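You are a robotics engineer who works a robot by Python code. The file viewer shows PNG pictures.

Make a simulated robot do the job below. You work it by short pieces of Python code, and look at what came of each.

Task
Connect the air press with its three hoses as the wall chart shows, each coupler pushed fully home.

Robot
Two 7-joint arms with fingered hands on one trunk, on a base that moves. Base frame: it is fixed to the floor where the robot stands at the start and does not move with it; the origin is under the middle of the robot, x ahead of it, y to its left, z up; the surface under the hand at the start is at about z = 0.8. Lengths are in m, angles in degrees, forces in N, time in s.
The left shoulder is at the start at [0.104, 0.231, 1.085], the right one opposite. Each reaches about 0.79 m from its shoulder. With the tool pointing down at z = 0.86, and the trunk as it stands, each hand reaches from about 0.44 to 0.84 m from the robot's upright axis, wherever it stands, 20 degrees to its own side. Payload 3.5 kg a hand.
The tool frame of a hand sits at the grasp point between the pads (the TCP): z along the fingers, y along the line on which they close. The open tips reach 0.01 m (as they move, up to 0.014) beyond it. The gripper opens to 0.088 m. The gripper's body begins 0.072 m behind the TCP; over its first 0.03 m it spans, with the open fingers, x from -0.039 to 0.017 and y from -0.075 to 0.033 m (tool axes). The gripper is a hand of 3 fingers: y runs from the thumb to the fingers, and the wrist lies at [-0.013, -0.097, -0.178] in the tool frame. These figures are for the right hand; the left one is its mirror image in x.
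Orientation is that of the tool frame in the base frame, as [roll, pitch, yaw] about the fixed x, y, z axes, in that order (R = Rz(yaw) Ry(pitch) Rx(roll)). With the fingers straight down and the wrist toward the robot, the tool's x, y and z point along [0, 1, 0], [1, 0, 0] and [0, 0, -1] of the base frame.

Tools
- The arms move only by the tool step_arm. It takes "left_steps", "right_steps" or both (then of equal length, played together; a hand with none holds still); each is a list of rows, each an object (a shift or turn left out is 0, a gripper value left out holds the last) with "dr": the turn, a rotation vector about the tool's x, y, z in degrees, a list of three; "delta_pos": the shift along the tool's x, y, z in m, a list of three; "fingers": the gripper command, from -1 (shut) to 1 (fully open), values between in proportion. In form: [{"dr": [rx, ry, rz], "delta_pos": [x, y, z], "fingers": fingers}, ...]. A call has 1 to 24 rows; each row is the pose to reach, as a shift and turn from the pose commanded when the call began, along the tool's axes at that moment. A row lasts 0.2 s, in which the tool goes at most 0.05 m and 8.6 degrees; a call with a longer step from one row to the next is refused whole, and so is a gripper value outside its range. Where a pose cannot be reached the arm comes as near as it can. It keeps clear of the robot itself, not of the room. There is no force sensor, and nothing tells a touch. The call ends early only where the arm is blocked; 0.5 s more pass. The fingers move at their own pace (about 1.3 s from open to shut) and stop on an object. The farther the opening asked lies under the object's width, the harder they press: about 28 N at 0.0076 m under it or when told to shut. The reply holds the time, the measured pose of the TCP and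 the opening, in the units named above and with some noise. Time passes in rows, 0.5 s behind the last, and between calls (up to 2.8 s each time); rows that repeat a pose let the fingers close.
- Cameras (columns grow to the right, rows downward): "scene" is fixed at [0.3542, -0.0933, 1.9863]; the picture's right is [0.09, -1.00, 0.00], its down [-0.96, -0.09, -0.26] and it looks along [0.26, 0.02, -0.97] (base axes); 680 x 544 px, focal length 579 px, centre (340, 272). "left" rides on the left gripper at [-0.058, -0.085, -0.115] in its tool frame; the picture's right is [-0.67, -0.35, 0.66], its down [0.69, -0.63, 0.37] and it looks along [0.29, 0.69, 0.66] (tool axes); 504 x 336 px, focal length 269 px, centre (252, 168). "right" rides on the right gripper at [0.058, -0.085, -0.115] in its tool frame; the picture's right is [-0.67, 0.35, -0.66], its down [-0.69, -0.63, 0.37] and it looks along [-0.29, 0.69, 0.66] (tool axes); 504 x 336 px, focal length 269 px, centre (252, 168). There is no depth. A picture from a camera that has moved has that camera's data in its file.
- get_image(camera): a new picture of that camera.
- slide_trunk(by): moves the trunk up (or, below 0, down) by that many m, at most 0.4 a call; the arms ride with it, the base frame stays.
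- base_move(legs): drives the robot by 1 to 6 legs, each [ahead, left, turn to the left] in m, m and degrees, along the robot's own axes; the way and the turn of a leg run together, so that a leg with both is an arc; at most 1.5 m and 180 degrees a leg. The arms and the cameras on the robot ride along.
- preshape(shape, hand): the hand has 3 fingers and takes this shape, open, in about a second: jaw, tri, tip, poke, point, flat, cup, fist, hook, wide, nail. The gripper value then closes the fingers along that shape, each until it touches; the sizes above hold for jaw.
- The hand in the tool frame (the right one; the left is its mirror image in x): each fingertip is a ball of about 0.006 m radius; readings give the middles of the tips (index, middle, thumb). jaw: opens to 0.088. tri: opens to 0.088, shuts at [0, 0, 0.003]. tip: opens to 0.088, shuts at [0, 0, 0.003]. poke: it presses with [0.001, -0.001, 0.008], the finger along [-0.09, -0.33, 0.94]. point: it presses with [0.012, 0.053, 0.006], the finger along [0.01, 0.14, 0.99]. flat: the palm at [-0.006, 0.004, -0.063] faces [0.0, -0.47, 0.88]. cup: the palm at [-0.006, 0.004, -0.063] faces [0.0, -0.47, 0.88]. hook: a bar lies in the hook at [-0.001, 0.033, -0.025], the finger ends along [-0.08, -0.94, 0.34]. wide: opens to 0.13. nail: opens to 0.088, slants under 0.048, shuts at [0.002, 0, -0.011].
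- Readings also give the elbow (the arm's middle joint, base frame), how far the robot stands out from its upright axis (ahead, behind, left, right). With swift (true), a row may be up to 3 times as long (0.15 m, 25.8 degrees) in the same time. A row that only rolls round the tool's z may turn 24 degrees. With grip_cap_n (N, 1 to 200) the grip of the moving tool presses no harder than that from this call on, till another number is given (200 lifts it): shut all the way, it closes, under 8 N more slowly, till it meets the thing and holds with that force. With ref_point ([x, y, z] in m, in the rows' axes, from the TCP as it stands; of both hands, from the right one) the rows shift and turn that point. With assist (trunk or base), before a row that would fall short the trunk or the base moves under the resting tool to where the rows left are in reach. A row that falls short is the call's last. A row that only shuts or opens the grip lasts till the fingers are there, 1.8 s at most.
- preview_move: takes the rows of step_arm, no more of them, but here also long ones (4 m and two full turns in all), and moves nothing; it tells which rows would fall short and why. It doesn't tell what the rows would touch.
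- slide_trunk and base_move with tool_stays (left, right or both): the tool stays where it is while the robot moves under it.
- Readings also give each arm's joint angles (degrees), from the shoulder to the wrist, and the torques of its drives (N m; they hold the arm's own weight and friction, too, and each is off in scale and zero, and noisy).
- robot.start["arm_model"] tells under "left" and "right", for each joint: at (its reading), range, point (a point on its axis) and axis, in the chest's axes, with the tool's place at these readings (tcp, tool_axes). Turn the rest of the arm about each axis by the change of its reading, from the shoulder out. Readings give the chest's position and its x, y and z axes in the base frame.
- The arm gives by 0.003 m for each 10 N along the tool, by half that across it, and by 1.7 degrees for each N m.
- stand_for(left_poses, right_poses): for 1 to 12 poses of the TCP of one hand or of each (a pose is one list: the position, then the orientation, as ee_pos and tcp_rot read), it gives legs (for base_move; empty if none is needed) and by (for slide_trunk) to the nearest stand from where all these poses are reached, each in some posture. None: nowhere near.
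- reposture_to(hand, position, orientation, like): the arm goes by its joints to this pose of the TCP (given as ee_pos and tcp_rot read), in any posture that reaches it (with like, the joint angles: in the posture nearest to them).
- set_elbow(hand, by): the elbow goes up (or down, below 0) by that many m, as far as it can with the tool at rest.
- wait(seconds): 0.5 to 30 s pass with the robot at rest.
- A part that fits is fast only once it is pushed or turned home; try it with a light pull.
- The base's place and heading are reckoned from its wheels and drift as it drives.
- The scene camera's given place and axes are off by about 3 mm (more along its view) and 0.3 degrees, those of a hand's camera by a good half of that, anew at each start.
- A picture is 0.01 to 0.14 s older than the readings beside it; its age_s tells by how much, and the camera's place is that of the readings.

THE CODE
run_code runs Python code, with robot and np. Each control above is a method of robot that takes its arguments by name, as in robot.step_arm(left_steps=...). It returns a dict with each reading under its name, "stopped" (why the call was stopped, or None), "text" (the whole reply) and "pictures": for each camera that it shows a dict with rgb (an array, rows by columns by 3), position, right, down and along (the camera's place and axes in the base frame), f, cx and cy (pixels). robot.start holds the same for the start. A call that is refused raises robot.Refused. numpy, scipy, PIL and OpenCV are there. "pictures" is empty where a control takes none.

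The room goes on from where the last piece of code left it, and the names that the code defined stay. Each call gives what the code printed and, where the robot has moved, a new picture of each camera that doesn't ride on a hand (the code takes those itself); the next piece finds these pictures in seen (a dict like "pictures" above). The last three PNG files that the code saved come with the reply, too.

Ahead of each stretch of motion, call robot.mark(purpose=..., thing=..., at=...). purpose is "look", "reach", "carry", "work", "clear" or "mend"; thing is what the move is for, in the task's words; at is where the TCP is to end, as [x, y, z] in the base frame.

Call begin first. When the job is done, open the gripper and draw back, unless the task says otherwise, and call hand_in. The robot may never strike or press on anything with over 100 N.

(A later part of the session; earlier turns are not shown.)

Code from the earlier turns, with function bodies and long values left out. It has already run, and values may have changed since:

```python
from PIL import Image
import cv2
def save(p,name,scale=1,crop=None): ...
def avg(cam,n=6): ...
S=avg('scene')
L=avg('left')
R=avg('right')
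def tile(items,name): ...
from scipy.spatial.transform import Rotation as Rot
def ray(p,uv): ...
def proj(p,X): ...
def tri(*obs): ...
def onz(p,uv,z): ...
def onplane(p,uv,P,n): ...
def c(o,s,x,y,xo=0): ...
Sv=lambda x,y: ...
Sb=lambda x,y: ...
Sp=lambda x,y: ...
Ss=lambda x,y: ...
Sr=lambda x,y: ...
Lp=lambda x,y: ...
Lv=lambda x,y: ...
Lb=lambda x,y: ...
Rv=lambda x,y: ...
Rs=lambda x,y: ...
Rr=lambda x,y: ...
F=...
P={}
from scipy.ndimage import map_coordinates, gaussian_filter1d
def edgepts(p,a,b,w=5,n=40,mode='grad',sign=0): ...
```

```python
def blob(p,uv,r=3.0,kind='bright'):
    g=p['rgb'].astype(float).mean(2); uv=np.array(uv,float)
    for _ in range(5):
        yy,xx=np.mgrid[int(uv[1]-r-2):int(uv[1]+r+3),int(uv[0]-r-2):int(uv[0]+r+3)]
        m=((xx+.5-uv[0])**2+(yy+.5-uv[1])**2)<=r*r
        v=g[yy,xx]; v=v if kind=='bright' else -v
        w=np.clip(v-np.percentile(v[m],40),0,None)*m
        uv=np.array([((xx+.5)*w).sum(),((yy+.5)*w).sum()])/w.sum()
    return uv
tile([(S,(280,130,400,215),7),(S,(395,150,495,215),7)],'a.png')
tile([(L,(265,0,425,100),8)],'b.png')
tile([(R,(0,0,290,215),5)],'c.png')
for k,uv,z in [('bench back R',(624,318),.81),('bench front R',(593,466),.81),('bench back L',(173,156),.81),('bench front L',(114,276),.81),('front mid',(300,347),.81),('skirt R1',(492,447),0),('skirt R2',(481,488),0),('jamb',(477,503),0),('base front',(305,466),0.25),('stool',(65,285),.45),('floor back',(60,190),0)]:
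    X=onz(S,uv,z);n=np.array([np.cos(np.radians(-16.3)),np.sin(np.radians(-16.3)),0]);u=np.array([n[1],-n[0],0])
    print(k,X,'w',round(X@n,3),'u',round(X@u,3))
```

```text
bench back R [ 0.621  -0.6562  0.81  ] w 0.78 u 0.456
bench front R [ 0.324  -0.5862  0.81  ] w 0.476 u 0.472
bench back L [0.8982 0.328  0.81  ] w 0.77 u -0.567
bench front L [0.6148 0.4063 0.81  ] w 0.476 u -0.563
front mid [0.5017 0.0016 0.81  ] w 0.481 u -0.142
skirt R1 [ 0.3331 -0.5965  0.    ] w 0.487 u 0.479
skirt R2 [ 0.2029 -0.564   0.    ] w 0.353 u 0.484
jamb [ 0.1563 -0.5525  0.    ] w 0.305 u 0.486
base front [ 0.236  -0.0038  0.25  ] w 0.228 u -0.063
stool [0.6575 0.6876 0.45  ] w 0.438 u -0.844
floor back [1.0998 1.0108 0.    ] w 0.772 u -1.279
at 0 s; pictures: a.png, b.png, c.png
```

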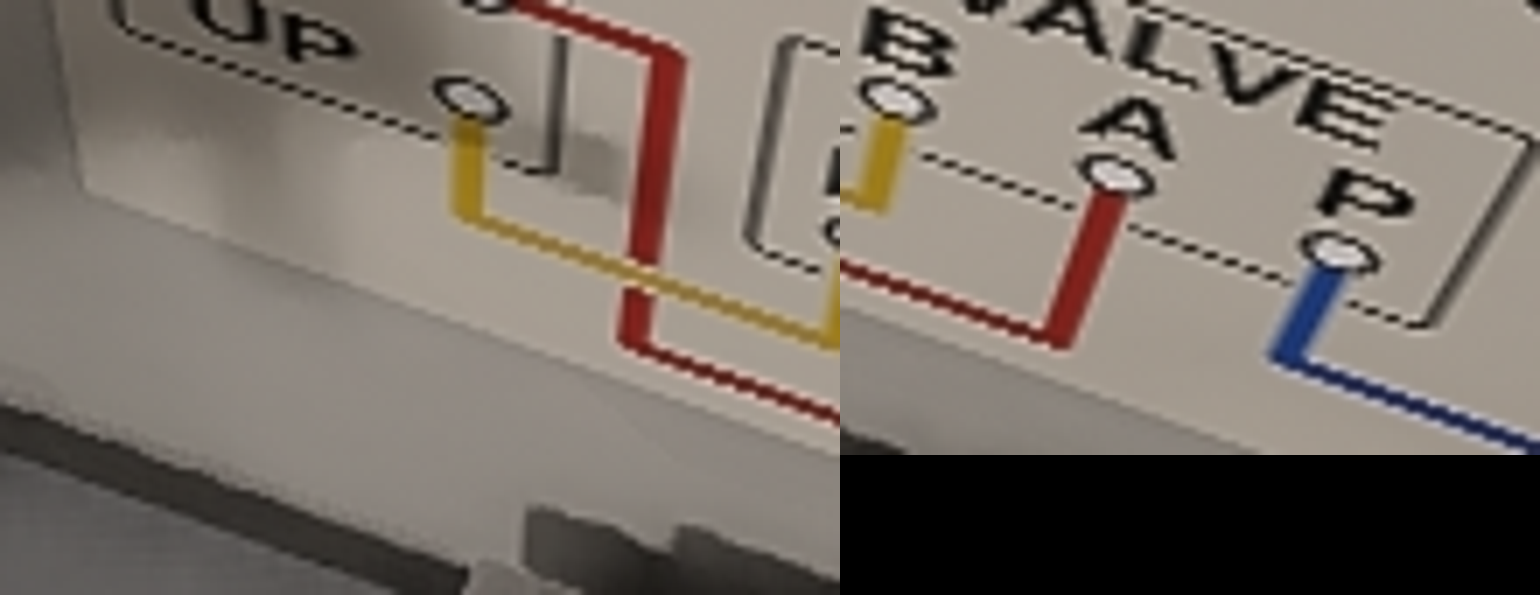

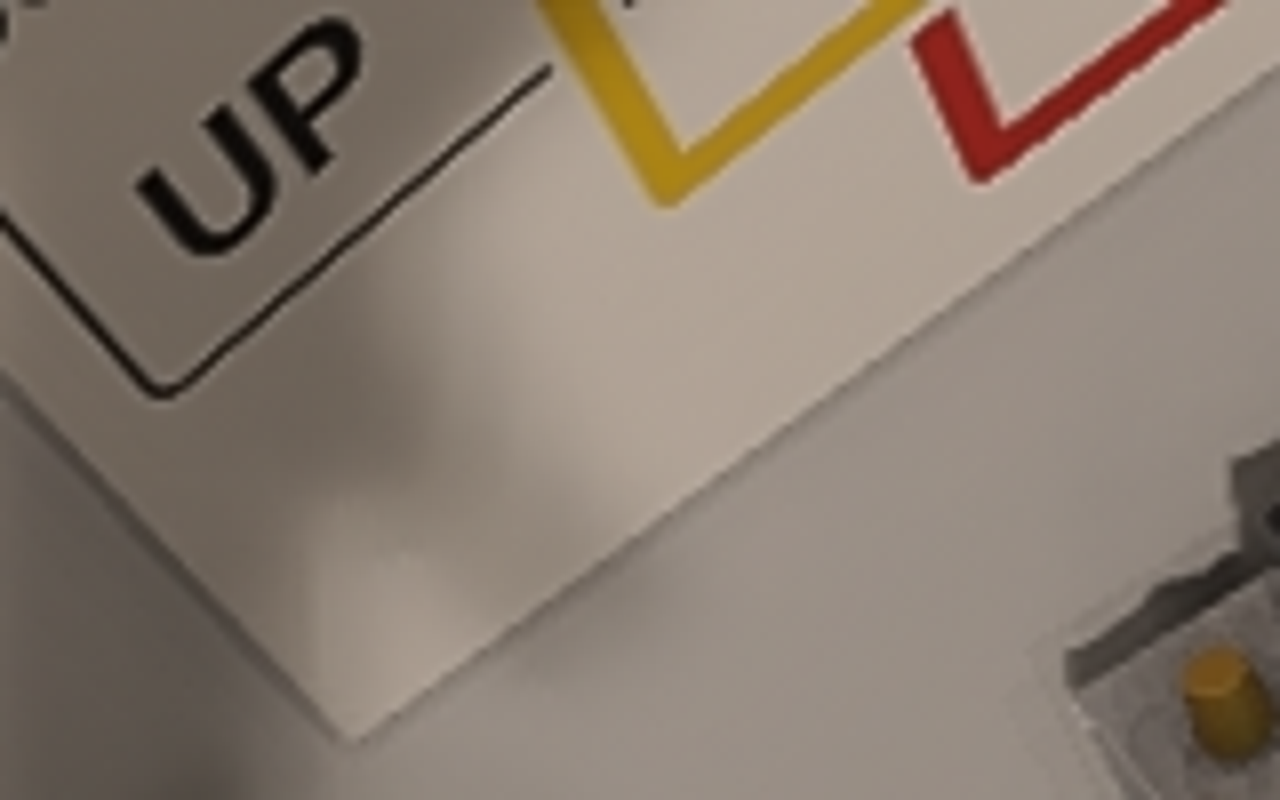

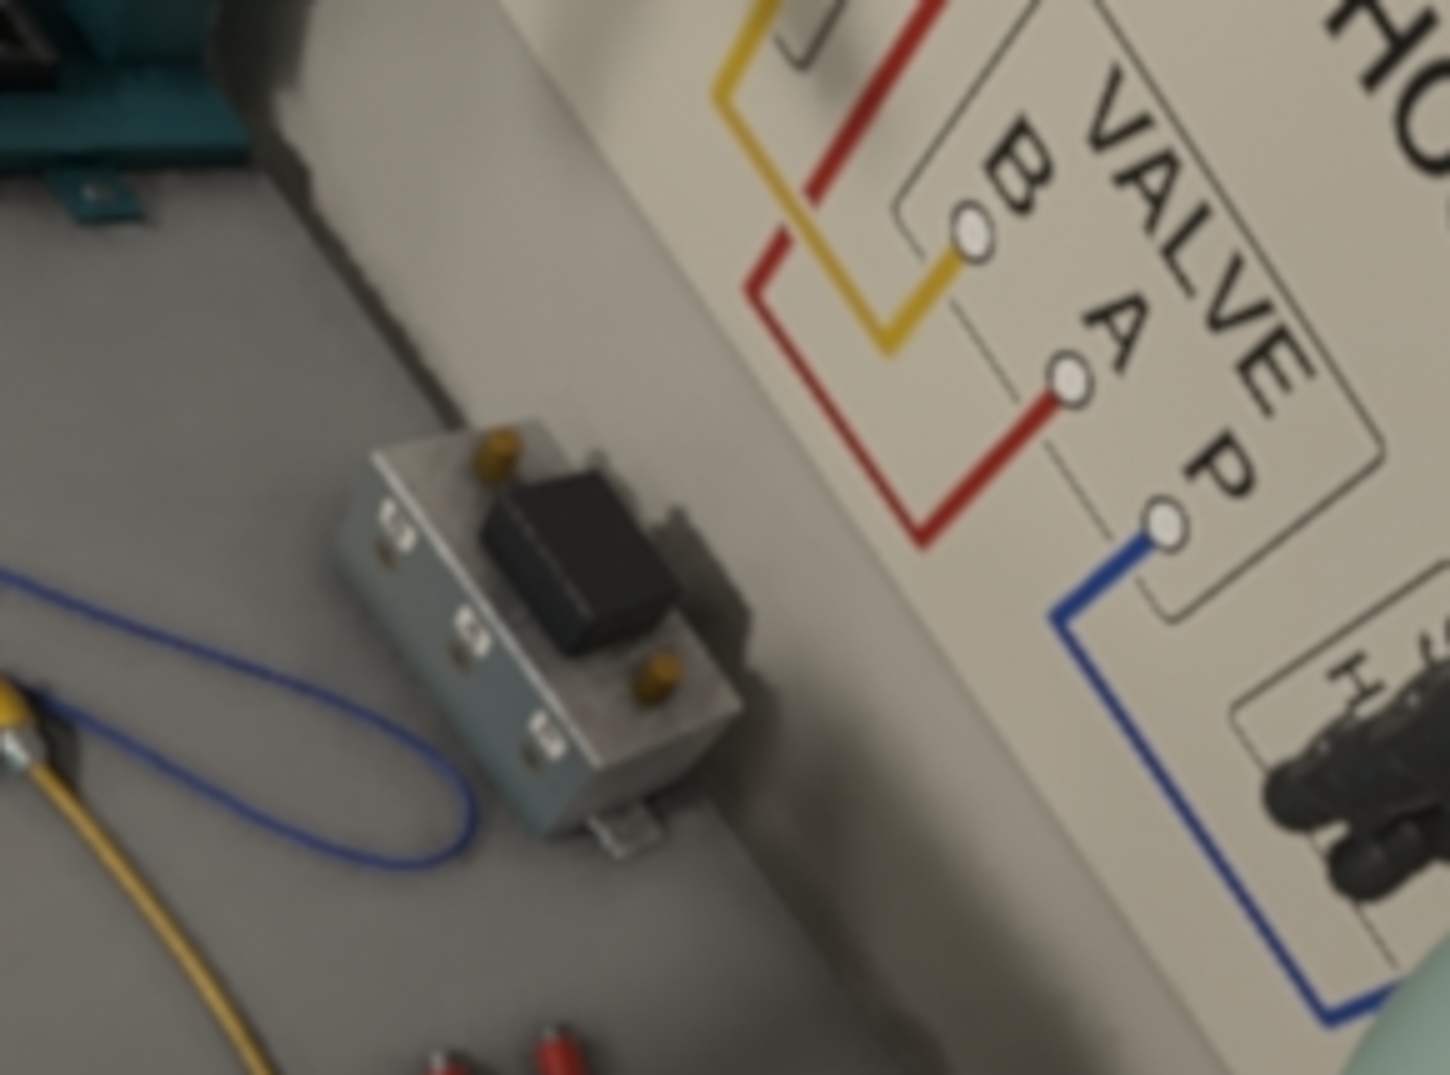

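```python
from scipy.optimize import least_squares
Sc=lambda x,y:c((280,130),7,x,y); Sd=lambda x,y:c((395,150),7,x,y,840)
Lc=lambda x,y:c((265,0),8,x,y); Rc=lambda x,y:c((0,0),5,x,y)
F.update({
'ch corner':[(S,Sc(84,188)),(L,Lc(354,742))],
'ch y1':[(S,Sc(468,212)),(L,Lc(673,180)),(R,Rc(721,96))],
'ch r1':[(S,Sc(633,340)),(L,Lc(990,160)),(R,Rc(752,288))],
'ch y2':[(S,Sd(873,205)),(R,Rc(888,344))],
'ch r2':[(S,Sd(1057,340)),(R,Rc(923,537))],
'ch b1':[(S,Sd(1286,356)),(R,Rc(1058,618))],
'ch B':[(S,Sd(897,99)),(R,Rc(973,232))],
'ch A':[(S,Sd(1117,175)),(R,Rc(1069,379))],
'ch P':[(S,Sd(1339,252)),(R,Rc(1166,524))],
'ch box':[(S,Sc(119,28)),(L,Lc(163,394))],
})
F['press bolt'].append((R,Rc(94,190)))
def adj(p,x):
    M=np.stack([p['right'],p['down'],p['along']],1)
    U,_,V=np.linalg.svd(M);M=U@V
    M2=M@Rot.from_rotvec(x[3:6]).as_matrix()
    q=dict(p);q['position']=p['position']+M@x[:3];q['right'],q['down'],q['along']=M2.T
    return q
keys=list(F); cams=[S,L,R]
ci=lambda p:[i for i,q in enumerate(cams) if q is p][0]
def res(x):
    cs=[adj(p,x[6*i:6*i+6]) for i,p in enumerate(cams)]
    zc,wch,yaw,zv,zp=x[18:23]; X=dict(zip(keys,x[23:].reshape(-1,3)))
    n=np.array([np.cos(yaw),np.sin(yaw),0])
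    r=[x[0:3]/[.003,.003,.006],x[3:6]/np.radians(.3)]
    for i in (1,2): r+=[x[6*i:6*i+3]/.002,x[6*i+3:6*i+6]/np.radians(.25)]
    for k in keys:
        sg=.8 if ('tip' in k or 'tail' in k or 'BF' in k) else .35
        for p,uv in F[k]: r.append((proj(cs[ci(p)],X[k])-uv)/sg)
        if k[:2] in('b1','b2','y1','y2','r1','r2'): r.append([(X[k][2]-zc)/.001])
        if k.startswith('ch'): r.append([(X[k]@n-wch)/.0005])
        if k.startswith('valve T'): r.append([(X[k][2]-zv)/.0003])
        if k.startswith('port'): r.append([(X[k][2]-zp)/.0003])
    r.append((X['pressUP']-X['pressDN'])[:2]/.0003)
    r.append((X['valve TFL']-X['valve BFL'])[:2]/.0005)
    r.append([(X['press top FR']-X['press top BR'])[2]/.0005,(X['press base FR']-X['press base FL'])[2]/.0005,(X['ch B']-X['ch P'])[2]/.0005,(X['ch r1']-X['ch r2'])[2]/.0005])
    return np.concatenate([np.ravel(a) for a in r])
x0=np.concatenate([np.zeros(18),[.82,.78,np.radians(-16.3),.88,.844],np.concatenate([tri(*F[k])[0] for k in keys])])
sol=least_squares(res,x0,loss='soft_l1',x_scale=0.01)
x=sol.x;print('rms',np.sqrt((sol.fun**2).mean()))
for i in range(3):print(x[6*i:6*i+3]*1000,np.degrees(x[6*i+3:6*i+6]))
print(x[18:23],np.degrees(x[20]))
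P=dict(zip(keys,x[23:].reshape(-1,3)))
corr={'scene':x[0:6].copy(),'left':x[6:12].copy(),'right':x[12:18].copy()}
cs=[adj(p,x[6*i:6*i+6]) for i,p in enumerate(cams)]
for k in keys:print(k,P[k],[(proj(cs[ci(p)],P[k])-uv).round(1) for p,uv in F[k]])
```

```text
rms 0.6126284339408276
[ 0.8091 -0.9367 -1.3717] [ 0.3003  0.1302 -0.0203]
[ 0.5975  0.1421 -0.0768] [-0.1335  0.1635 -0.0824]
[-0.3495 -0.4653 -0.2905] [ 0.0557 -0.0109  0.2799]
[ 0.8123  0.8073 -0.272   0.8791  0.8427] -15.585660569950274
valve TFL [ 0.7228 -0.0577  0.8791] [array([0.5, 0. ]), array([0. , 0.1]), array([-0.1, -0.2])]
valve TFR [ 0.6851 -0.193   0.8791] [array([-0.1,  0.2]), array([ 0.2, -0.1])]
valve TBR [ 0.75   -0.2119  0.8791] [array([ 0.1, -0.3]), array([0.1, 0.1]), array([-0.1,  0.1])]
valve TBL [ 0.7877 -0.0751  0.879 ] [array([-0.2, -0.1]), array([1. , 0.1]), array([ 0.3, -0.5])]
valve BFL [ 0.7227 -0.0577  0.8063] [array([-0. , -0.2]), array([-1.3, -0.4]), array([-0.2,  1.2])]
valve BFR [ 0.6848 -0.193   0.8053] [array([ 0., -0.]), array([-0., -0.])]
knobL [ 0.75   -0.0847  0.904 ] [array([0.4, 0.1]), array([-0. ,  0.2]), array([ 0.1, -0.3])]
knobR [ 0.7222 -0.1839  0.9048] [array([0.2, 0.1]), array([0. , 0.1]), array([ 0. , -0.2])]
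portB [ 0.7157 -0.0791  0.8427] [array([ 0.1, -0.2]), array([-0.1, -0.1]), array([-0.3,  0.1])]
portA [ 0.703  -0.125   0.8427] [array([-0. , -0.1]), array([-0.1,  0.1]), array([0. , 0.2])]
portP [ 0.6905 -0.1704  0.8426] [array([-0.5, -0.4]), array([ 0.1, -0.3]), array([-0.2,  0.1])]
pressUP [0.7663 0.1929 0.9377] [array([1.1, 0.2]), array([-0.5,  0.1])]
pressDN [0.7663 0.1929 1.0199] [array([ 0.2, -0.2]), array([-0.1,  0.3])]
press top FR [0.7556 0.1655 1.052 ] [array([-1.3, -0. ]), array([ 0.4, -0.2])]
press top BR [0.8074 0.149  1.052 ] [array([-0.2,  0. ]), array([ 0.1, -0.1])]
press base FR [0.7162 0.1296 0.821 ] [array([-0.3, -0.3]), array([ 0.5, -0. ])]
press base FL [0.7551 0.2608 0.821 ] [array([0.2, 0.1]), array([-0.3,  0.1])]
press bolt [0.7739 0.1013 0.8104] [array([-0.1,  0.2]), array([0.1, 0.1]), array([ 0.3, -0.1])]
press plate FR [0.7421 0.1505 0.9278] [array([-1.2, -0.1]), array([ 0.4, -0.2])]
b1 tip [0.6314 0.1205 0.8123] [array([-0.2, -0.2]), array([ 0.2, -0. ])]
b1 mid [0.6346 0.1018 0.8122] [array([-0.1,  0. ]), array([ 0. , -0.1])]
b1 tail [0.639  0.0789 0.8122] [array([-0.4, -0.1]), array([ 0.2, -0.2])]
b2 tip [0.5924 0.114  0.8123] [array([0.2, 0.3]), array([-0.2, -0. ])]
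b2 mid [0.5958 0.0946 0.8123] [array([0.1, 0.2]), array([-0.2, -0. ])]
b2 tail [0.6002 0.0709 0.8123] [array([0., 0.]), array([-0., -0.])]
y1 tip [ 0.6002 -0.0287  0.8122] [array([-0.1,  0.1]), array([ 0. , -0.1])]
y1 mid [ 0.5931 -0.0466  0.8123] [array([0. , 0.1]), array([-0., -0.])]
y2 tip [ 0.5635 -0.0163  0.8123] [array([ 0.1, -0.4]), array([0.1, 0.3])]
r1 mid [ 0.6136 -0.2613  0.8123] [array([ 0. , -0.1]), array([-0.,  0.])]
r1 tip [ 0.6237 -0.2478  0.8122] [array([0.1, 0.2]), array([ 0. , -0.3])]
r1 tail [ 0.6003 -0.2829  0.8122] [array([-0.1,  0.6]), array([ 0.3, -0.3])]
r2 mid [ 0.5806 -0.2399  0.8124] [array([-0.1, -0.1]), array([-0. ,  0.1])]
r2 tip [ 0.5906 -0.2253  0.8123] [array([-0.3,  0.1]), array([0.2, 0.1])]
r2 tail [ 0.5674 -0.2613  0.8122] [array([-0.2,  0.5]), array([ 0.3, -0.2])]
ch corner [0.8495 0.0405 0.9722] [array([0.1, 0.2]), array([-0.2, -0. ])]
ch y1 [ 0.8196 -0.0671  1.0382] [array([0.1, 0.2]), array([-0.1, -0. ]), array([-0.1, -0.1])]
ch r1 [ 0.8069 -0.1121  0.9965] [array([-0.1,  0.2]), array([-0.4, -0.4]), array([-0.1,  0.2])]
ch y2 [ 0.7924 -0.1635  1.0379] [array([ 0. , -0.3]), array([-0.1,  0.1])]
ch r2 [ 0.7775 -0.217   0.9966] [array([ 0. , -0.3]), array([-0.2,  0.3])]
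ch b1 [ 0.7627 -0.2707  1.0318] [array([0. , 0.1]), array([ 0., -0.])]
ch B [ 0.7927 -0.1632  1.0968] [array([-0. ,  0.1]), array([-0.,  0.])]
ch A [ 0.7778 -0.2166  1.0965] [array([-0.1,  0.1]), array([0.1, 0. ])]
ch P [ 0.7627 -0.2704  1.0967] [array([0.1, 0. ]), array([-0. , -0.1])]
ch box [0.8443 0.0228 1.0752] [array([ 0.3, -0.2]), array([-0.1,  0.1])]
at 0 s; pictures: none, as the robot has not moved
```

```python
yaw=x[20]; n=np.array([np.cos(yaw),np.sin(yaw),0]); uu=np.array([n[1],-n[0],0]); up=np.array([0,0,1.])
def B(X): X=np.array(X); return np.stack([X@n,X@uu,X[...,2]],-1)
def W(w,u,z): return w*n+u*uu+z*up
S0,L0,R0=cs
for k in ['portB','portA','portP','pressUP','pressDN','b1 mid','b2 mid','y1 mid','r1 mid','r2 mid','valve TFL','valve TFR']: print(k,B(P[k]))
zt=.8035
print('supply BFR',B(onz(S0,Ss(1258,572),zt)),'BFL',B(onz(R0,Rs(830,328),zt)))
print('supply TBL',[ (B(a),e) for a,e in [tri((S0,Ss(1050,175)),(R0,Rs(1135,125)))]])
def rect(p,w,u0,u1,z0,z1,s=8000):
    us=np.arange(u0,u1,1/s);zs=np.arange(z1,z0,-1/s);U,Z=np.meshgrid(us,zs)
    X=w*n+U[...,None]*uu+Z[...,None]*up; q=proj(p,X)-.5
    return cv2.remap(p['rgb'],q[...,0].astype('f4'),q[...,1].astype('f4'),cv2.INTER_CUBIC)
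wS=B(onz(R0,Rs(830,328),zt))[0]
print('left port',B(onplane(R0,Rs(952,392),W(wS,0,0),n)),'right port',B(onplane(S0,Ss(1215,517),W(wS,0,0),n)))
Image.fromarray(np.vstack([rect(R0,wS,.17,.36,.8,.89),rect(S0,wS,.17,.36,.8,.89)])).save('a.png')
def plen(pts): X=np.array([onz(S0,np.array(q)/3+[150,40],zt+.003) for q in pts]); return np.linalg.norm(np.diff(X,axis=0),axis=1).sum(),B(X)[:,:2].round(3).tolist()
print(plen([(358,728),(390,746),(430,752),(490,743),(560,720),(630,697),(680,693),(710,705),(721,730),(710,755),(680,770),(620,779),(560,786),(500,795),(440,806),(390,800),(360,782)]))
print(plen([(560,817),(640,842),(720,874),(800,916),(848,962),(864,1000),(850,1028),(810,1034),(750,1018),(680,988),(610,948),(560,908),(536,872)]))
```

```text
portB [ 0.7106 -0.1161  0.8427]
portA [ 0.7107 -0.0685  0.8427]
portP [ 0.7109 -0.0214  0.8426]
pressUP [ 0.6863 -0.3917  0.9377]
pressDN [ 0.6863 -0.3917  1.0199]
b1 mid [ 0.5839 -0.2686  0.8122]
b2 mid [ 0.5485 -0.2512  0.8123]
y1 mid [ 0.5838 -0.1144  0.8123]
r1 mid [0.6613 0.0868 0.8123]
r2 mid [0.6237 0.0751 0.8124]
valve TFL [ 0.7117 -0.1386  0.8791]
valve TFR [0.7118 0.0018 0.8791]
supply BFR [0.7103 0.353  0.8035] BFL [0.7119 0.2474 0.8035]
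supply TBL [(array([0.7776, 0.2467, 0.8787]), [array([0.5, 0.2]), array([-0.3, -0.4])])]
left port [0.7119 0.2746 0.8382] right port [0.7119 0.3274 0.8362]
(np.float64(0.5502034362541034), [[0.594, -0.247], [0.59, -0.221], [0.596, -0.193], [0.617, -0.156], [0.649, -0.116], [0.683, -0.076], [0.698, -0.044], [0.697, -0.021], [0.683, -0.008], [0.663, -0.009], [0.645, -0.025], [0.625, -0.062], [0.605, -0.099], [0.585, -0.136], [0.563, -0.172], [0.554, -0.206], [0.559, -0.23]])
(np.float64(0.5172258560160946), [[0.585, -0.092], [0.588, -0.034], [0.586, 0.025], [0.579, 0.086], [0.561, 0.126], [0.54, 0.144], [0.519, 0.141], [0.506, 0.117], [0.502, 0.076], [0.504, 0.026], [0.512, -0.028], [0.526, -0.069], [0.543, -0.093]])
at 0 s; pictures: a.png
```

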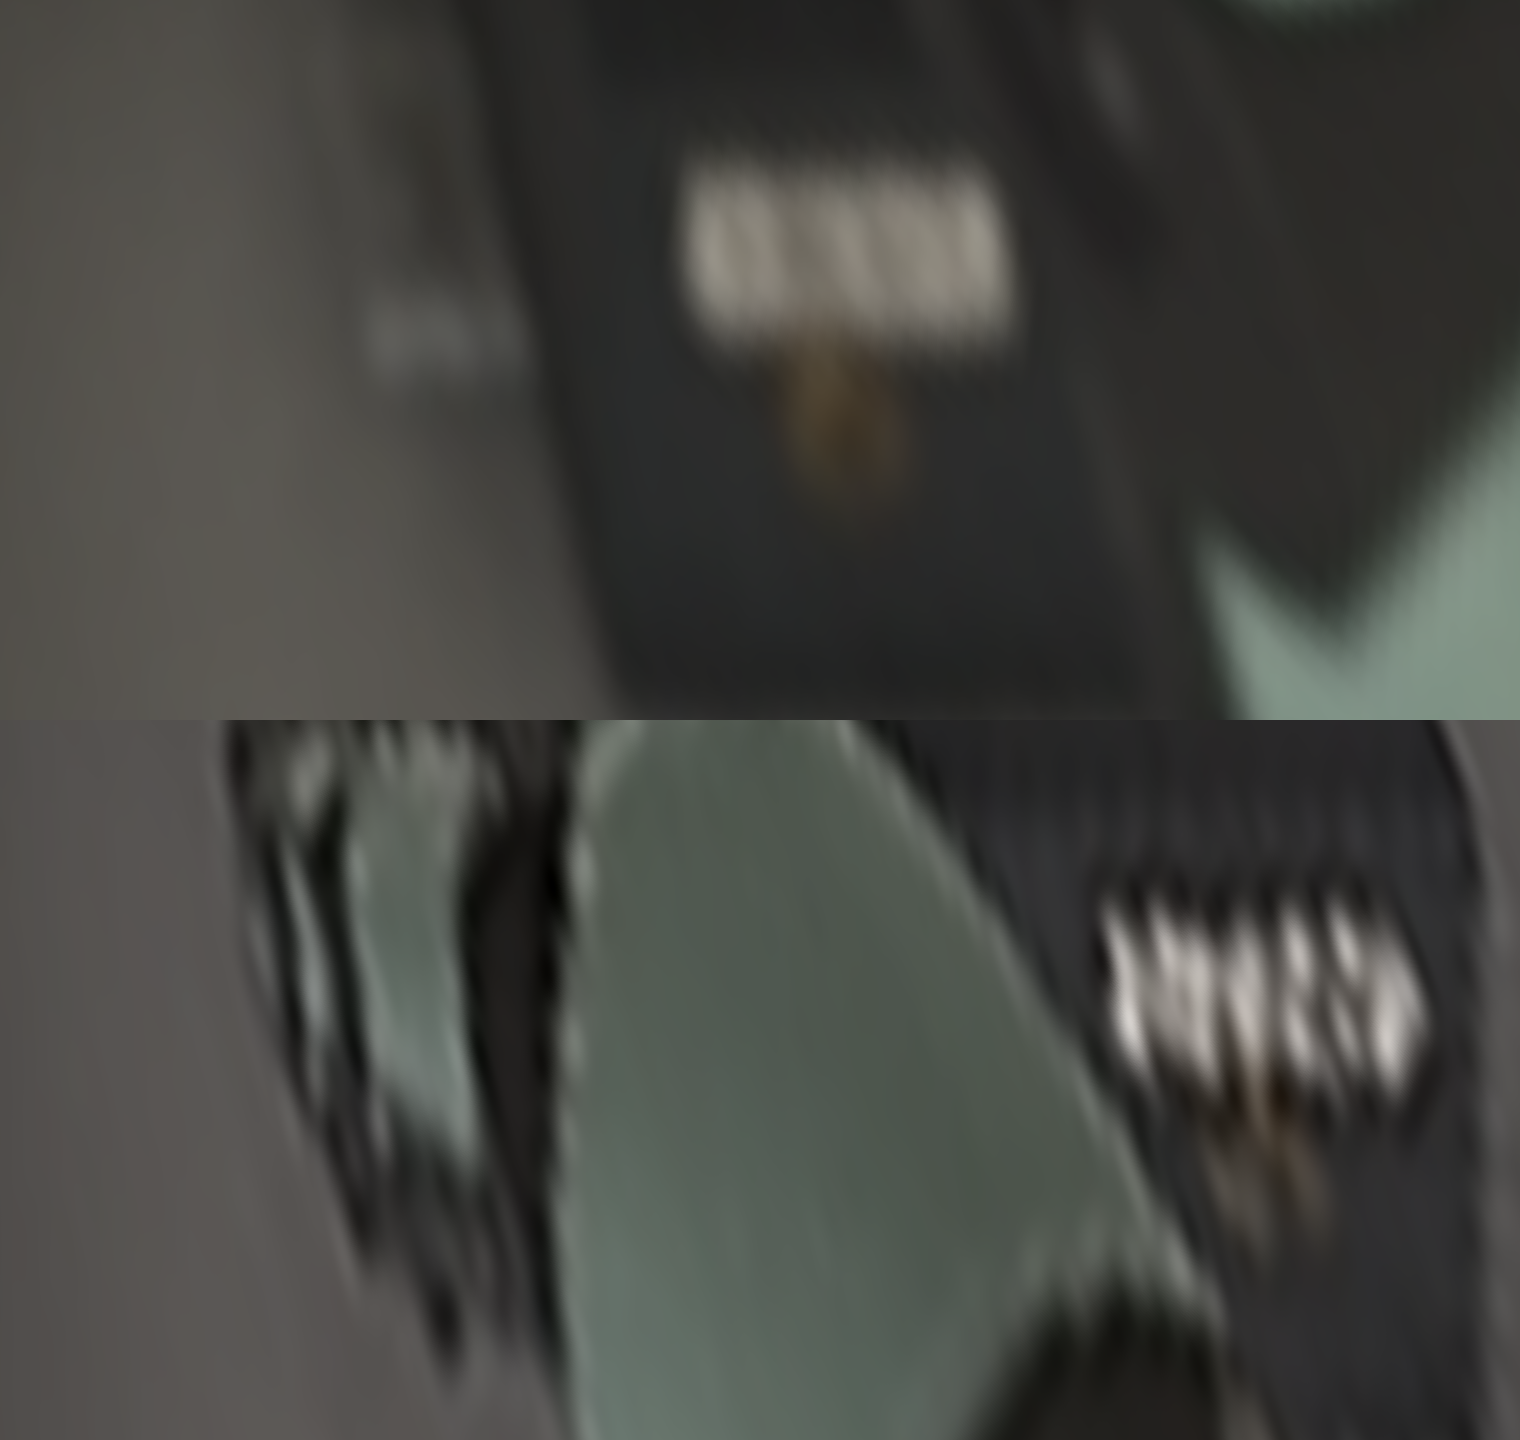

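```python
AM=robot.start['arm_model']
def fk(hand,q):
    m=AM[hand];Rm=np.eye(3);t=np.zeros(3);pts=[]
    for i in range(7):
        p=np.array(m['point'][i]);a=np.array(m['axis'][i]);a=a/np.linalg.norm(a)
        pts.append(Rm@p+t)
        Ri=Rot.from_rotvec(a*np.radians(q[i]-m['at'][i])).as_matrix()
        t=t+Rm@(p-Ri@p);Rm=Rm@Ri
    return Rm@np.array(m['tcp'])+t,Rm@np.array(m['tool_axes']).T,np.array(pts)
def toolR(a,th,roll=0):
    a=np.array(a,float);a/=np.linalg.norm(a);t=np.radians(th)
    v=up-a*(a@up);v/=np.linalg.norm(v)
    X=a*np.cos(t)+v*np.sin(t);Z=a*np.sin(t)-v*np.cos(t)
    return Rot.from_rotvec(a*np.radians(roll)).as_matrix()@np.stack([X,np.cross(Z,X),Z],1)
def ik(hand,pos,Rm,Cp,CR,q0):
    p=CR.T@(pos-Cp);Rr=CR.T@Rm;rg=np.array(AM[hand]['range'])
    def f(q):
        a,b,_=fk(hand,q)
        return np.r_[(a-p)*1000,np.degrees(Rot.from_matrix(b@Rr.T).as_rotvec())*3,(q-q0)*.005]
    s=least_squares(f,np.clip(q0,rg[:,0]+3,rg[:,1]-3),bounds=(rg[:,0]+2,rg[:,1]-2))
    return s.x,np.abs(s.fun[:6]).max(),CR@fk(hand,s.x)[2][3]+Cp
Rz=Rot.from_euler('z',yaw).as_matrix()
Cp=W(.12,-.10,0)+Rz@np.array([0.0469-.0016,0,1.0679]);CR=Rz@np.array(robot.start['chest axes']).T
def dirof(k): d=P[k+' tip']-P[k+' mid'];d[2]=0;return d/np.linalg.norm(d)
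seqR=[('b1',P['b1 mid'],toolR(dirof('b1'),20)),('mid',W(.6,-.15,.9),toolR(n-uu,20)),('P',P['portP']-.015*n,toolR(n,20)),('P r20',P['portP']-.015*n,toolR(n,20,20)),('b2',P['b2 mid'],toolR(dirof('b2'),20)),('mid',W(.55,.1,.9),toolR(n-uu,20)),('LOW',W(.697,.2746,.839),toolR(n,20))]
seqL=[('y1',P['y1 mid'],toolR(dirof('y1'),15)),('B',P['portB']-.016*n,toolR(n,15)),('y2',W(.545,-.12,.812),toolR(dirof('y1'),15)),('UP',P['pressUP']-.016*n,toolR(n,22)),('r1',P['r1 mid'],toolR(dirof('r1'),15)),('A',P['portA']-.016*n,toolR(n,15)),('r2',P['r2 mid'],toolR(dirof('r2'),15)),('DN',P['pressDN']-.016*n,toolR(n,15))]
for hand,seq in(('right',seqR),('left',seqL)):
    q=np.array(AM[hand]['at'])
    for k,p,Rm in seq:
        q,e,el=ik(hand,p,Rm,Cp,CR,q);print(hand,k,q.round(),round(e,2),B(el))
print(W(.12,-.10,0))
```

```text
right b1 [ 84.  19. -71.  96.  62. -74. 101.] 0.0 [0.5088 0.1254 0.972 ]
right mid [  50.  -21.  -29.  106.   30. -162.  144.] 4.95 [ 0.3586 -0.013   0.8422]
right P [  59.  -18.   -4.   82.   16. -160.  169.] 0.0 [0.4018 0.0006 0.8659]
right P r20 [  58.  -19.    6.   92.   25. -157.  166.] 0.0 [ 0.3958 -0.0014  0.862 ]
right b2 [  50.   -1.  -41.  105.   49. -106.   80.] 0.0 [0.3918 0.0786 0.8233]
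right mid [  40.  -21.    5.  142.   25. -162.   93.] 10.65 [0.333  0.0107 0.8141]
right LOW [  47.    7.   18.  102.   12. -134.  120.] 0.0 [0.4009 0.1494 0.8232]
left y1 [  99.   32.  -89.  114.   87. -118.  136.] 0.0 [ 0.5249 -0.3656  1.0607]
left B [ 71.  35. -43.  89.  97. -80. -17.] 0.0 [ 0.4848 -0.4301  0.9516]
left y2 [  97.   31.  -88.  122.   92. -127.  146.] 0.0 [ 0.5244 -0.3647  1.0526]
left UP [  54.   31.   22.   98.  138. -162.    2.] 0.0 [ 0.4307 -0.4633  0.8887]
left r1 [  81.  -13.  -46.   57.   40. -105.   75.] 0.0 [ 0.4477 -0.178   0.944 ]
left A [  64.   11.  -20.   84.   83. -104.  -15.] 0.0 [ 0.4637 -0.3281  0.8869]
left r2 [  66.  -21.  -35.   69.   24. -117.   71.] 0.0 [ 0.4012 -0.168   0.8928]
left DN [  65.   51.    5.   88.  145. -145.    0.] 0.0 [ 0.4448 -0.5228  0.9837]
[0.1425 0.0641 0.    ]
at 0 s; pictures: none, as the robot has not moved
```

```python
def ik2(hand,pos,Rm,Cp,CR,q0=None):
    p=CR.T@(pos-Cp);Rr=CR.T@Rm;rg=np.array(AM[hand]['range']);mid=rg.mean(1);hw=np.ptp(rg,axis=1)/2
    def f(q):
        a,b,_=fk(hand,q)
        return np.r_[(a-p)*1000,np.degrees(Rot.from_matrix(b@Rr.T).as_rotvec())*3,((q-mid)/hw)**3*.5]
    s=least_squares(f,np.array([100,45,-55,90,90,-100,60.]) if q0 is None else q0,bounds=(rg[:,0]+2,rg[:,1]-2),max_nfev=200)
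    return s.x,np.abs(s.fun[:6]).max(),CR@fk(hand,s.x)[2][3]+Cp
for dz in (0,.1):
  print('dz',dz)
  for hand,seq in(('right',seqR),('left',seqL)):
    for k,p,Rm in seq:
        q,e,el=ik2(hand,p,Rm,Cp+up*dz,CR);print(hand,k,q.round(),round(e,2),B(el))
def pose(p,Rm): return list(map(float,p))+list(map(float,Rot.from_matrix(Rm).as_euler('xyz',degrees=True)))
print(robot.stand_for(left_poses=[pose(p,Rm) for k,p,Rm in seqL],right_poses=[pose(p,Rm) for k,p,Rm in seqR])['text'])
```

```text
dz 0
right b1 [ 79.  17. -65.  96.  61. -79.  97.] 0.0 [0.4984 0.123  0.9461]
right mid [ 168.   -1. -139.  106.  123.  -39.  170.] 0.01 [ 0.3442 -0.0601  1.2923]
right P [  59.  -21.   -1.   82.    3. -152.  160.] 0.0 [ 0.3939 -0.0124  0.8682]
right P r20 [ 140.   21. -145.   88.  143.  -52.  170.] 15.99 [0.477  0.0714 1.2387]
right b2 [ 74.  18. -64. 106.  59. -87. 102.] 0.0 [0.4878 0.139  0.9243]
right mid [  69.   74.  -48.  142.   98. -125.  170.] 17.8 [0.401  0.3783 1.0473]
right LOW [  51.   -2.   27.  102.   -5. -123.  106.] 0.0 [0.4062 0.1047 0.8294]
left y1 [ 105.   31.  -94.  114.   87. -111.  136.] 0.0 [ 0.5259 -0.3563  1.0891]
left B [ 72.  36. -45.  89.  98. -79. -17.] 0.0 [ 0.486  -0.4325  0.9563]
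left y2 [ 110.   30. -100.  122.   90. -111.  146.] 0.0 [ 0.5248 -0.3418  1.1136]
left UP [ 50.  68. -11.  98. 128. -95. -37.] 0.0 [ 0.3723 -0.5882  0.9912]
left r1 [102.  -3. -80.  58.  73. -91.  90.] 0.0 [ 0.4874 -0.1912  1.0328]
left A [ 76.  30. -48.  84.  94. -76. -14.] 0.0 [ 0.4989 -0.3959  0.9621]
left r2 [ 102.    1.  -83.   70.   77. -100.  103.] 0.0 [ 0.496  -0.2064  1.0383]
left DN [  69.   72.  -21.   89.  144. -108.  -26.] 0.0 [ 0.4025 -0.579   1.055 ]
dz 0.1
right b1 [ 67.  12. -68.  86.  46. -67.  88.] 0.0 [0.4623 0.1183 0.9855]
right mid [  39.  -16.  -35.  101.   14. -138.  135.] 0.0 [0.3273 0.02   0.9069]
right P [  51.  -19.   -5.   73.   -6. -132.  157.] 0.0 [0.3725 0.0058 0.9395]
right P r20 [  47.  -16.   -0.   85.   12. -132.  156.] 0.0 [0.367  0.0237 0.9264]
right b2 [ 60.  14. -66.  96.  43. -75.  91.] 0.0 [0.4409 0.1385 0.9592]
right mid [  15.    1.  -10.  141.   26. -132.  102.] 0.0 [0.2355 0.1362 0.8581]
right LOW [  39.    3.   18.   94.   -1. -112.  116.] 0.0 [0.3596 0.1403 0.8961]
left y1 [  54.   18.  -61.  105.   50. -129.  108.] 0.01 [ 0.4235 -0.3684  0.9439]
left B [ 62.  30. -45.  82.  88. -70. -28.] 0.0 [ 0.4609 -0.4186  1.0017]
left y2 [  37.    9.  -51.  111.   34. -133.   94.] 0.0 [ 0.3431 -0.3459  0.8877]
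left UP [ 40.  60. -11.  97. 117. -88. -47.] 0.0 [ 0.3521 -0.5767  1.034 ]
left r1 [ 90. -11. -82.  43.  57. -79.  84.] 0.0 [ 0.4562 -0.1726  1.0678]
left A [ 68.  25. -51.  77.  86. -66. -25.] 0.0 [ 0.4765 -0.3855  1.0125]
left r2 [ 87.  -6. -82.  59.  58. -92.  97.] 0.0 [ 0.4675 -0.1981  1.0575]
left DN [  53.   66.  -16.   93.  132. -100.  -34.] 0.0 [ 0.3845 -0.5806  1.0923]
legs: [[0.15, 0.15, 0.0], [0.0, 0.0, -30.0]]
by: -0.1
at 0 s; pictures: scene
```

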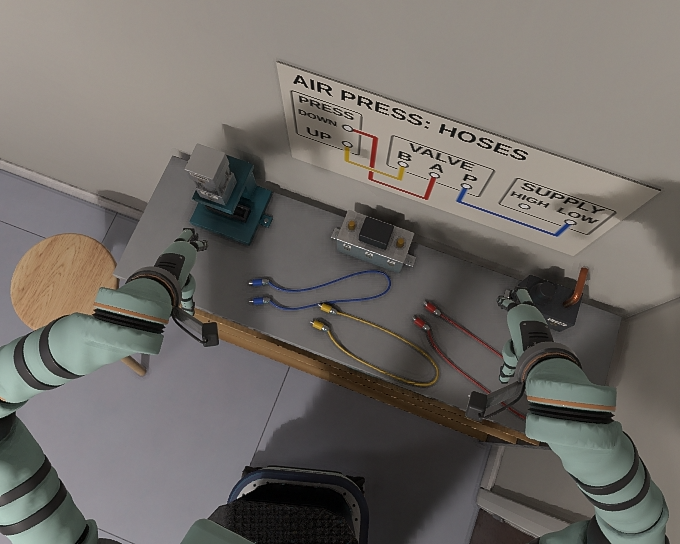

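```python
def ik3(hand,pos,Rm,Cp,CR,psi,q0):
    p=CR.T@(pos-Cp);Rr=CR.T@Rm
    def f(q):
        a,b,pts=fk(hand,q)
        sh=CR@pts[1];el=CR@pts[3];wr=CR@pts[5];ax=(wr-sh)/np.linalg.norm(wr-sh)
        dn=-up+ax*(ax@up);dn/=np.linalg.norm(dn);out=np.cross(ax,dn)*(1 if hand=='left' else -1)
        e=el-sh;ang=np.degrees(np.arctan2(e@out,e@dn))
        return np.r_[(a-p)*1000,np.degrees(Rot.from_matrix(b@Rr.T).as_rotvec())*3,(ang-psi+180)%360-180]
    s=least_squares(f,q0,max_nfev=100)
    rg=np.array(AM[hand]['range'])
    return s.x,np.abs(s.fun).max(),CR@fk(hand,s.x)[2][3]+Cp,np.minimum(s.x-rg[:,0],rg[:,1]-s.x).min()
def chest(w,u,hd=None,dz=0):
    Rz=Rot.from_euler('z',yaw if hd is None else np.radians(hd)).as_matrix()
    return W(w,u,dz)+Rz@np.array([0.0453,0,1.0679]),Rz@np.array(robot.start['chest axes']).T
for st in [(.10,-.12),(.10,-.18)]:
  Cp,CR=chest(*st)
  for roll in (0,25):
    q=np.array([47,7,18,102,12,-134,120.])
    for psi in (0,15,30,45,60,80):
        q,e,el,mg=ik3('right',W(.697,.2746,.839),toolR(n,22,roll),Cp,CR,psi,q);print(st,roll,psi,q.round(),round(e,2),B(el).round(3),round(mg))
print('left for all')
seqL2=[('b1',P['b1 mid'],toolR(dirof('b1'),15)),('P',P['portP']-.016*n,toolR(n,15)),('b2',P['b2 mid'],toolR(dirof('b2'),15)),('mid',W(.56,.15,.9),toolR(n-uu,15)),('LOW',W(.696,.2746,.839),toolR(n,15))]+seqL
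for st in [(.15,.06,None),(.13,.02,-30)]:
  Cp,CR=chest(*st)
  for k,p,Rm in seqL2:
    q,e,el=ik2('left',p,Rm,Cp,CR);print(st,k,q.round(),round(e,2),B(el).round(3))
```

```text
(0.1, -0.12) 0 0 [  48.   10.   19.   97.   11. -128.  118.] 0.0 [0.388 0.145 0.83 ] 33
(0.1, -0.12) 0 15 [  46.   21.    9.   97.   30. -137.  135.] 0.0 [0.382 0.197 0.837] 27
(0.1, -0.12) 0 30 [  45.   32.   -1.   97.   48. -143.  152.] 0.0 [0.378 0.245 0.857] 20
(0.1, -0.12) 0 45 [  46.   43.  -12.   97.   62. -144.  164.] 0.0 [0.377 0.287 0.889] 8
(0.1, -0.12) 0 60 [  50.   53.  -24.   97.   72. -139.  173.] 0.0 [0.378 0.32  0.93 ] -1
(0.1, -0.12) 0 80 [  60.   66.  -45.   98.   80. -127.  179.] 0.0 [0.385 0.345 0.996] -7
(0.1, -0.12) 25 0 [  51.   18.   28.   93.   51. -146.  138.] 0.0 [0.402 0.184 0.85 ] 18
(0.1, -0.12) 25 15 [  47.   28.   17.   93.   66. -147.  150.] 0.0 [0.387 0.232 0.857] 17
(0.1, -0.12) 25 30 [  45.   38.    7.   93.   75. -141.  157.] 0.0 [0.374 0.277 0.876] 15
(0.1, -0.12) 25 45 [  45.   49.   -3.   93.   82. -132.  161.] 0.0 [0.364 0.316 0.907] 11
(0.1, -0.12) 25 60 [  47.   59.  -15.   93.   87. -120.  163.] 0.0 [0.358 0.346 0.947] 9
(0.1, -0.12) 25 80 [  55.   72.  -36.   94.   91. -103.  163.] 0.0 [0.356 0.37  1.01 ] 9
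(0.1, -0.18) 0 0 [  49.   15.   26.   94.   11. -121.  110.] 0.0 [0.39  0.113 0.837] 38
(0.1, -0.18) 0 15 [  45.   25.   15.   93.   27. -128.  125.] 0.0 [0.377 0.162 0.844] 36
(0.1, -0.18) 0 30 [  43.   36.    5.   93.   42. -132.  138.] 0.0 [0.367 0.207 0.863] 32
(0.1, -0.18) 0 45 [  43.   46.   -5.   93.   55. -132.  150.] 0.0 [0.361 0.247 0.893] 22
(0.1, -0.18) 0 60 [  46.   57.  -17.   93.   65. -127.  158.] 0.0 [0.358 0.278 0.933] 14
(0.1, -0.18) 0 80 [  54.   69.  -38.   94.   74. -116.  165.] 0.0 [0.36  0.303 0.996] 7
(0.1, -0.18) 25 0 [  52.   24.   33.   87.   48. -138.  127.] 0.0 [0.403 0.154 0.864] 26
(0.1, -0.18) 25 15 [  47.   33.   22.   86.   61. -138.  137.] 0.0 [0.384 0.197 0.87 ] 26
(0.1, -0.18) 25 30 [  44.   42.   12.   86.   71. -132.  144.] 0.0 [0.367 0.236 0.888] 28
(0.1, -0.18) 25 45 [  43.   52.    2.   86.   79. -124.  148.] 0.0 [0.353 0.271 0.916] 24
(0.1, -0.18) 25 60 [  44.   62.  -10.   86.   84. -114.  150.] 0.0 [0.344 0.298 0.953] 22
(0.1, -0.18) 25 80 [ 51.  75. -31.  87.  91. -98. 151.] 0.0 [0.339 0.32  1.012] 21
left for all
(0.15, 0.06, None) b1 [  63.   83.  -65.  136.   79. -116.  131.] 0.0 [ 0.388 -0.447  1.059]
(0.15, 0.06, None) P [ 66.  49. -44. 101. 102. -76. -18.] 0.0 [ 0.485 -0.338  0.963]
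(0.15, 0.06, None) b2 [  30.   60.  -25.  142.   95. -160.  142.] 0.04 [ 0.344 -0.423  0.912]
(0.15, 0.06, None) mid [110.  27. -80. 118.  84. -98. 100.] 0.0 [ 0.555 -0.165  1.116]
(0.15, 0.06, None) LOW [ 95.   5. -66.  57.  92. -60. -10.] 0.0 [ 0.536 -0.08   1.016]
(0.15, 0.06, None) y1 [  79.   63.  -78.  139.   74. -116.  124.] 0.0 [ 0.479 -0.374  1.035]
(0.15, 0.06, None) B [ 55.  56. -31. 101. 112. -83. -29.] 0.0 [ 0.44  -0.385  0.954]
(0.15, 0.06, None) y2 [  38.   38.  -36.  142.   85. -162.  117.] 9.77 [ 0.389 -0.331  0.843]
(0.15, 0.06, None) UP [  37.   74.    6.   80.  144. -113.  -53.] 0.0 [ 0.351 -0.456  1.   ]
(0.15, 0.06, None) r1 [  93.   29.  -80.  104.   73. -104.  105.] 0.0 [ 0.552 -0.201  1.028]
(0.15, 0.06, None) A [ 61.  53. -38. 102. 107. -79. -23.] 0.0 [ 0.463 -0.365  0.959]
(0.15, 0.06, None) r2 [  96.   31.  -86.  112.   77. -108.  117.] 0.0 [ 0.554 -0.204  1.048]
(0.15, 0.06, None) DN [  59.   83.  -13.   70.  160. -125.  -41.] 0.0 [ 0.379 -0.451  1.072]
(0.13, 0.02, -30) b1 [  24.   89.  -27.  142.   84. -125.  139.] 0.0 [ 0.411 -0.461  1.043]
(0.13, 0.02, -30) P [ 57.  64. -39. 110. 100. -69. -12.] 0.0 [ 0.516 -0.364  0.984]
(0.13, 0.02, -30) b2 [  19.   70.  -15.  142.  108. -162.  156.] 16.0 [ 0.402 -0.443  0.95 ]
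(0.13, 0.02, -30) mid [ 109.   38.  -83.  122.   87. -101.  108.] 0.0 [ 0.586 -0.151  1.129]
(0.13, 0.02, -30) LOW [ 87.  18. -58.  67.  84. -66.   0.] 0.0 [ 0.567 -0.093  0.995]
(0.13, 0.02, -30) y1 [  34.   48.  -29.  142.   89. -162.  128.] 4.23 [ 0.452 -0.347  0.869]
(0.13, 0.02, -30) B [ 37.  69. -16. 110. 110. -77. -25.] 0.0 [ 0.46  -0.412  0.965]
(0.13, 0.02, -30) y2 [  48.   58.  -45.  142.  105. -162.  147.] 24.38 [ 0.496 -0.355  0.929]
(0.13, 0.02, -30) UP [ 125.  124. -121.   91.  162.  -78.  -84.] 0.0 [ 0.33  -0.474  1.135]
(0.13, 0.02, -30) r1 [  91.   41.  -82.  109.   77. -107.  114.] 0.0 [ 0.59  -0.197  1.042]
(0.13, 0.02, -30) A [ 47.  67. -28. 111. 105. -73. -18.] 0.0 [ 0.488 -0.391  0.975]
(0.13, 0.02, -30) r2 [  96.   42.  -88.  117.   81. -111.  127.] 0.0 [ 0.591 -0.192  1.064]
(0.13, 0.02, -30) DN [   7.   90.   35.   79.  161. -121.  -39.] 0.0 [ 0.379 -0.475  1.069]
at 0 s; pictures: none, as the robot has not moved
```

```python
VIEWS={'S0':dict(S,cam='scene',moved=0),'L0':dict(L,cam='left',moved=0),'R0':dict(R,cam='right',moved=0)}
robot.mark(purpose='reach',thing='blue hose coupler',at=[float(v) for v in P['b1 mid']])
r=robot.base_move(legs=[[0.132,0.093,-15.6]])
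print(r['text']); print(r['pictures'].keys())
def snap(name,cam,k=6):
    p=avg(cam,k);p['cam']=cam;p['moved']=1;VIEWS[name]=p;return p
S1=snap('S1','scene');L1=snap('L1','left');R1=snap('R1','right')
save(L1,'l.png',3);save(R1,'r.png',3)
```

```text
t: 1.9
left_ee_pos: [0.701, 0.0589, 1.2062]
left_tcp_rot: [-179.7, 0.0, 75.3]
left_opening: 0.0876
left_shape: jaw
left_fingertips: [[-0.0046, 0.0488, 0.0016], [0.0091, 0.05, 0.0034], [-0.0008, -0.0499, 0.0007]]
left_joint angles: [130.1, 60.1, -65.0, 88.6, 130.7, -122.6, 100.1]
left_joint torques: [8.68, 2.7, 4.43, -1.41, 0.02, -0.16, -0.09]
left_elbow: [0.5497, 0.3419, 1.2509]
right_ee_pos: [0.5403, -0.3333, 1.2565]
right_tcp_rot: [-179.7, -0.1, 75.2]
right_opening: 0.0878
right_shape: jaw
right_fingertips: [[0.0052, 0.0492, 0.0023], [-0.0088, 0.0498, 0.0025], [-0.0002, -0.0503, 0.0006]]
right_joint angles: [128.8, 83.3, -56.9, 90.0, 145.1, -135.2, 88.6]
right_joint torques: [5.35, -0.02, 3.81, -1.45, -0.03, -0.05, 0.05]
right_elbow: [0.2695, -0.4246, 1.233]
trunk travel left (down, up): [-0.15, 0.305]
robot x, y, heading: [0.1442, 0.0794, -14.8]
stands out: [0.606, 0.25, 0.429, 0.524]
chest position: [0.1921, 0.0655, 1.0681]
chest axes: [[0.9369, -0.2472, -0.2473], [0.2551, 0.9669, 0.0002], [0.239, -0.0632, 0.9689]]
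dict_keys([])
at 2 s; pictures: scene, l.png, r.png
```

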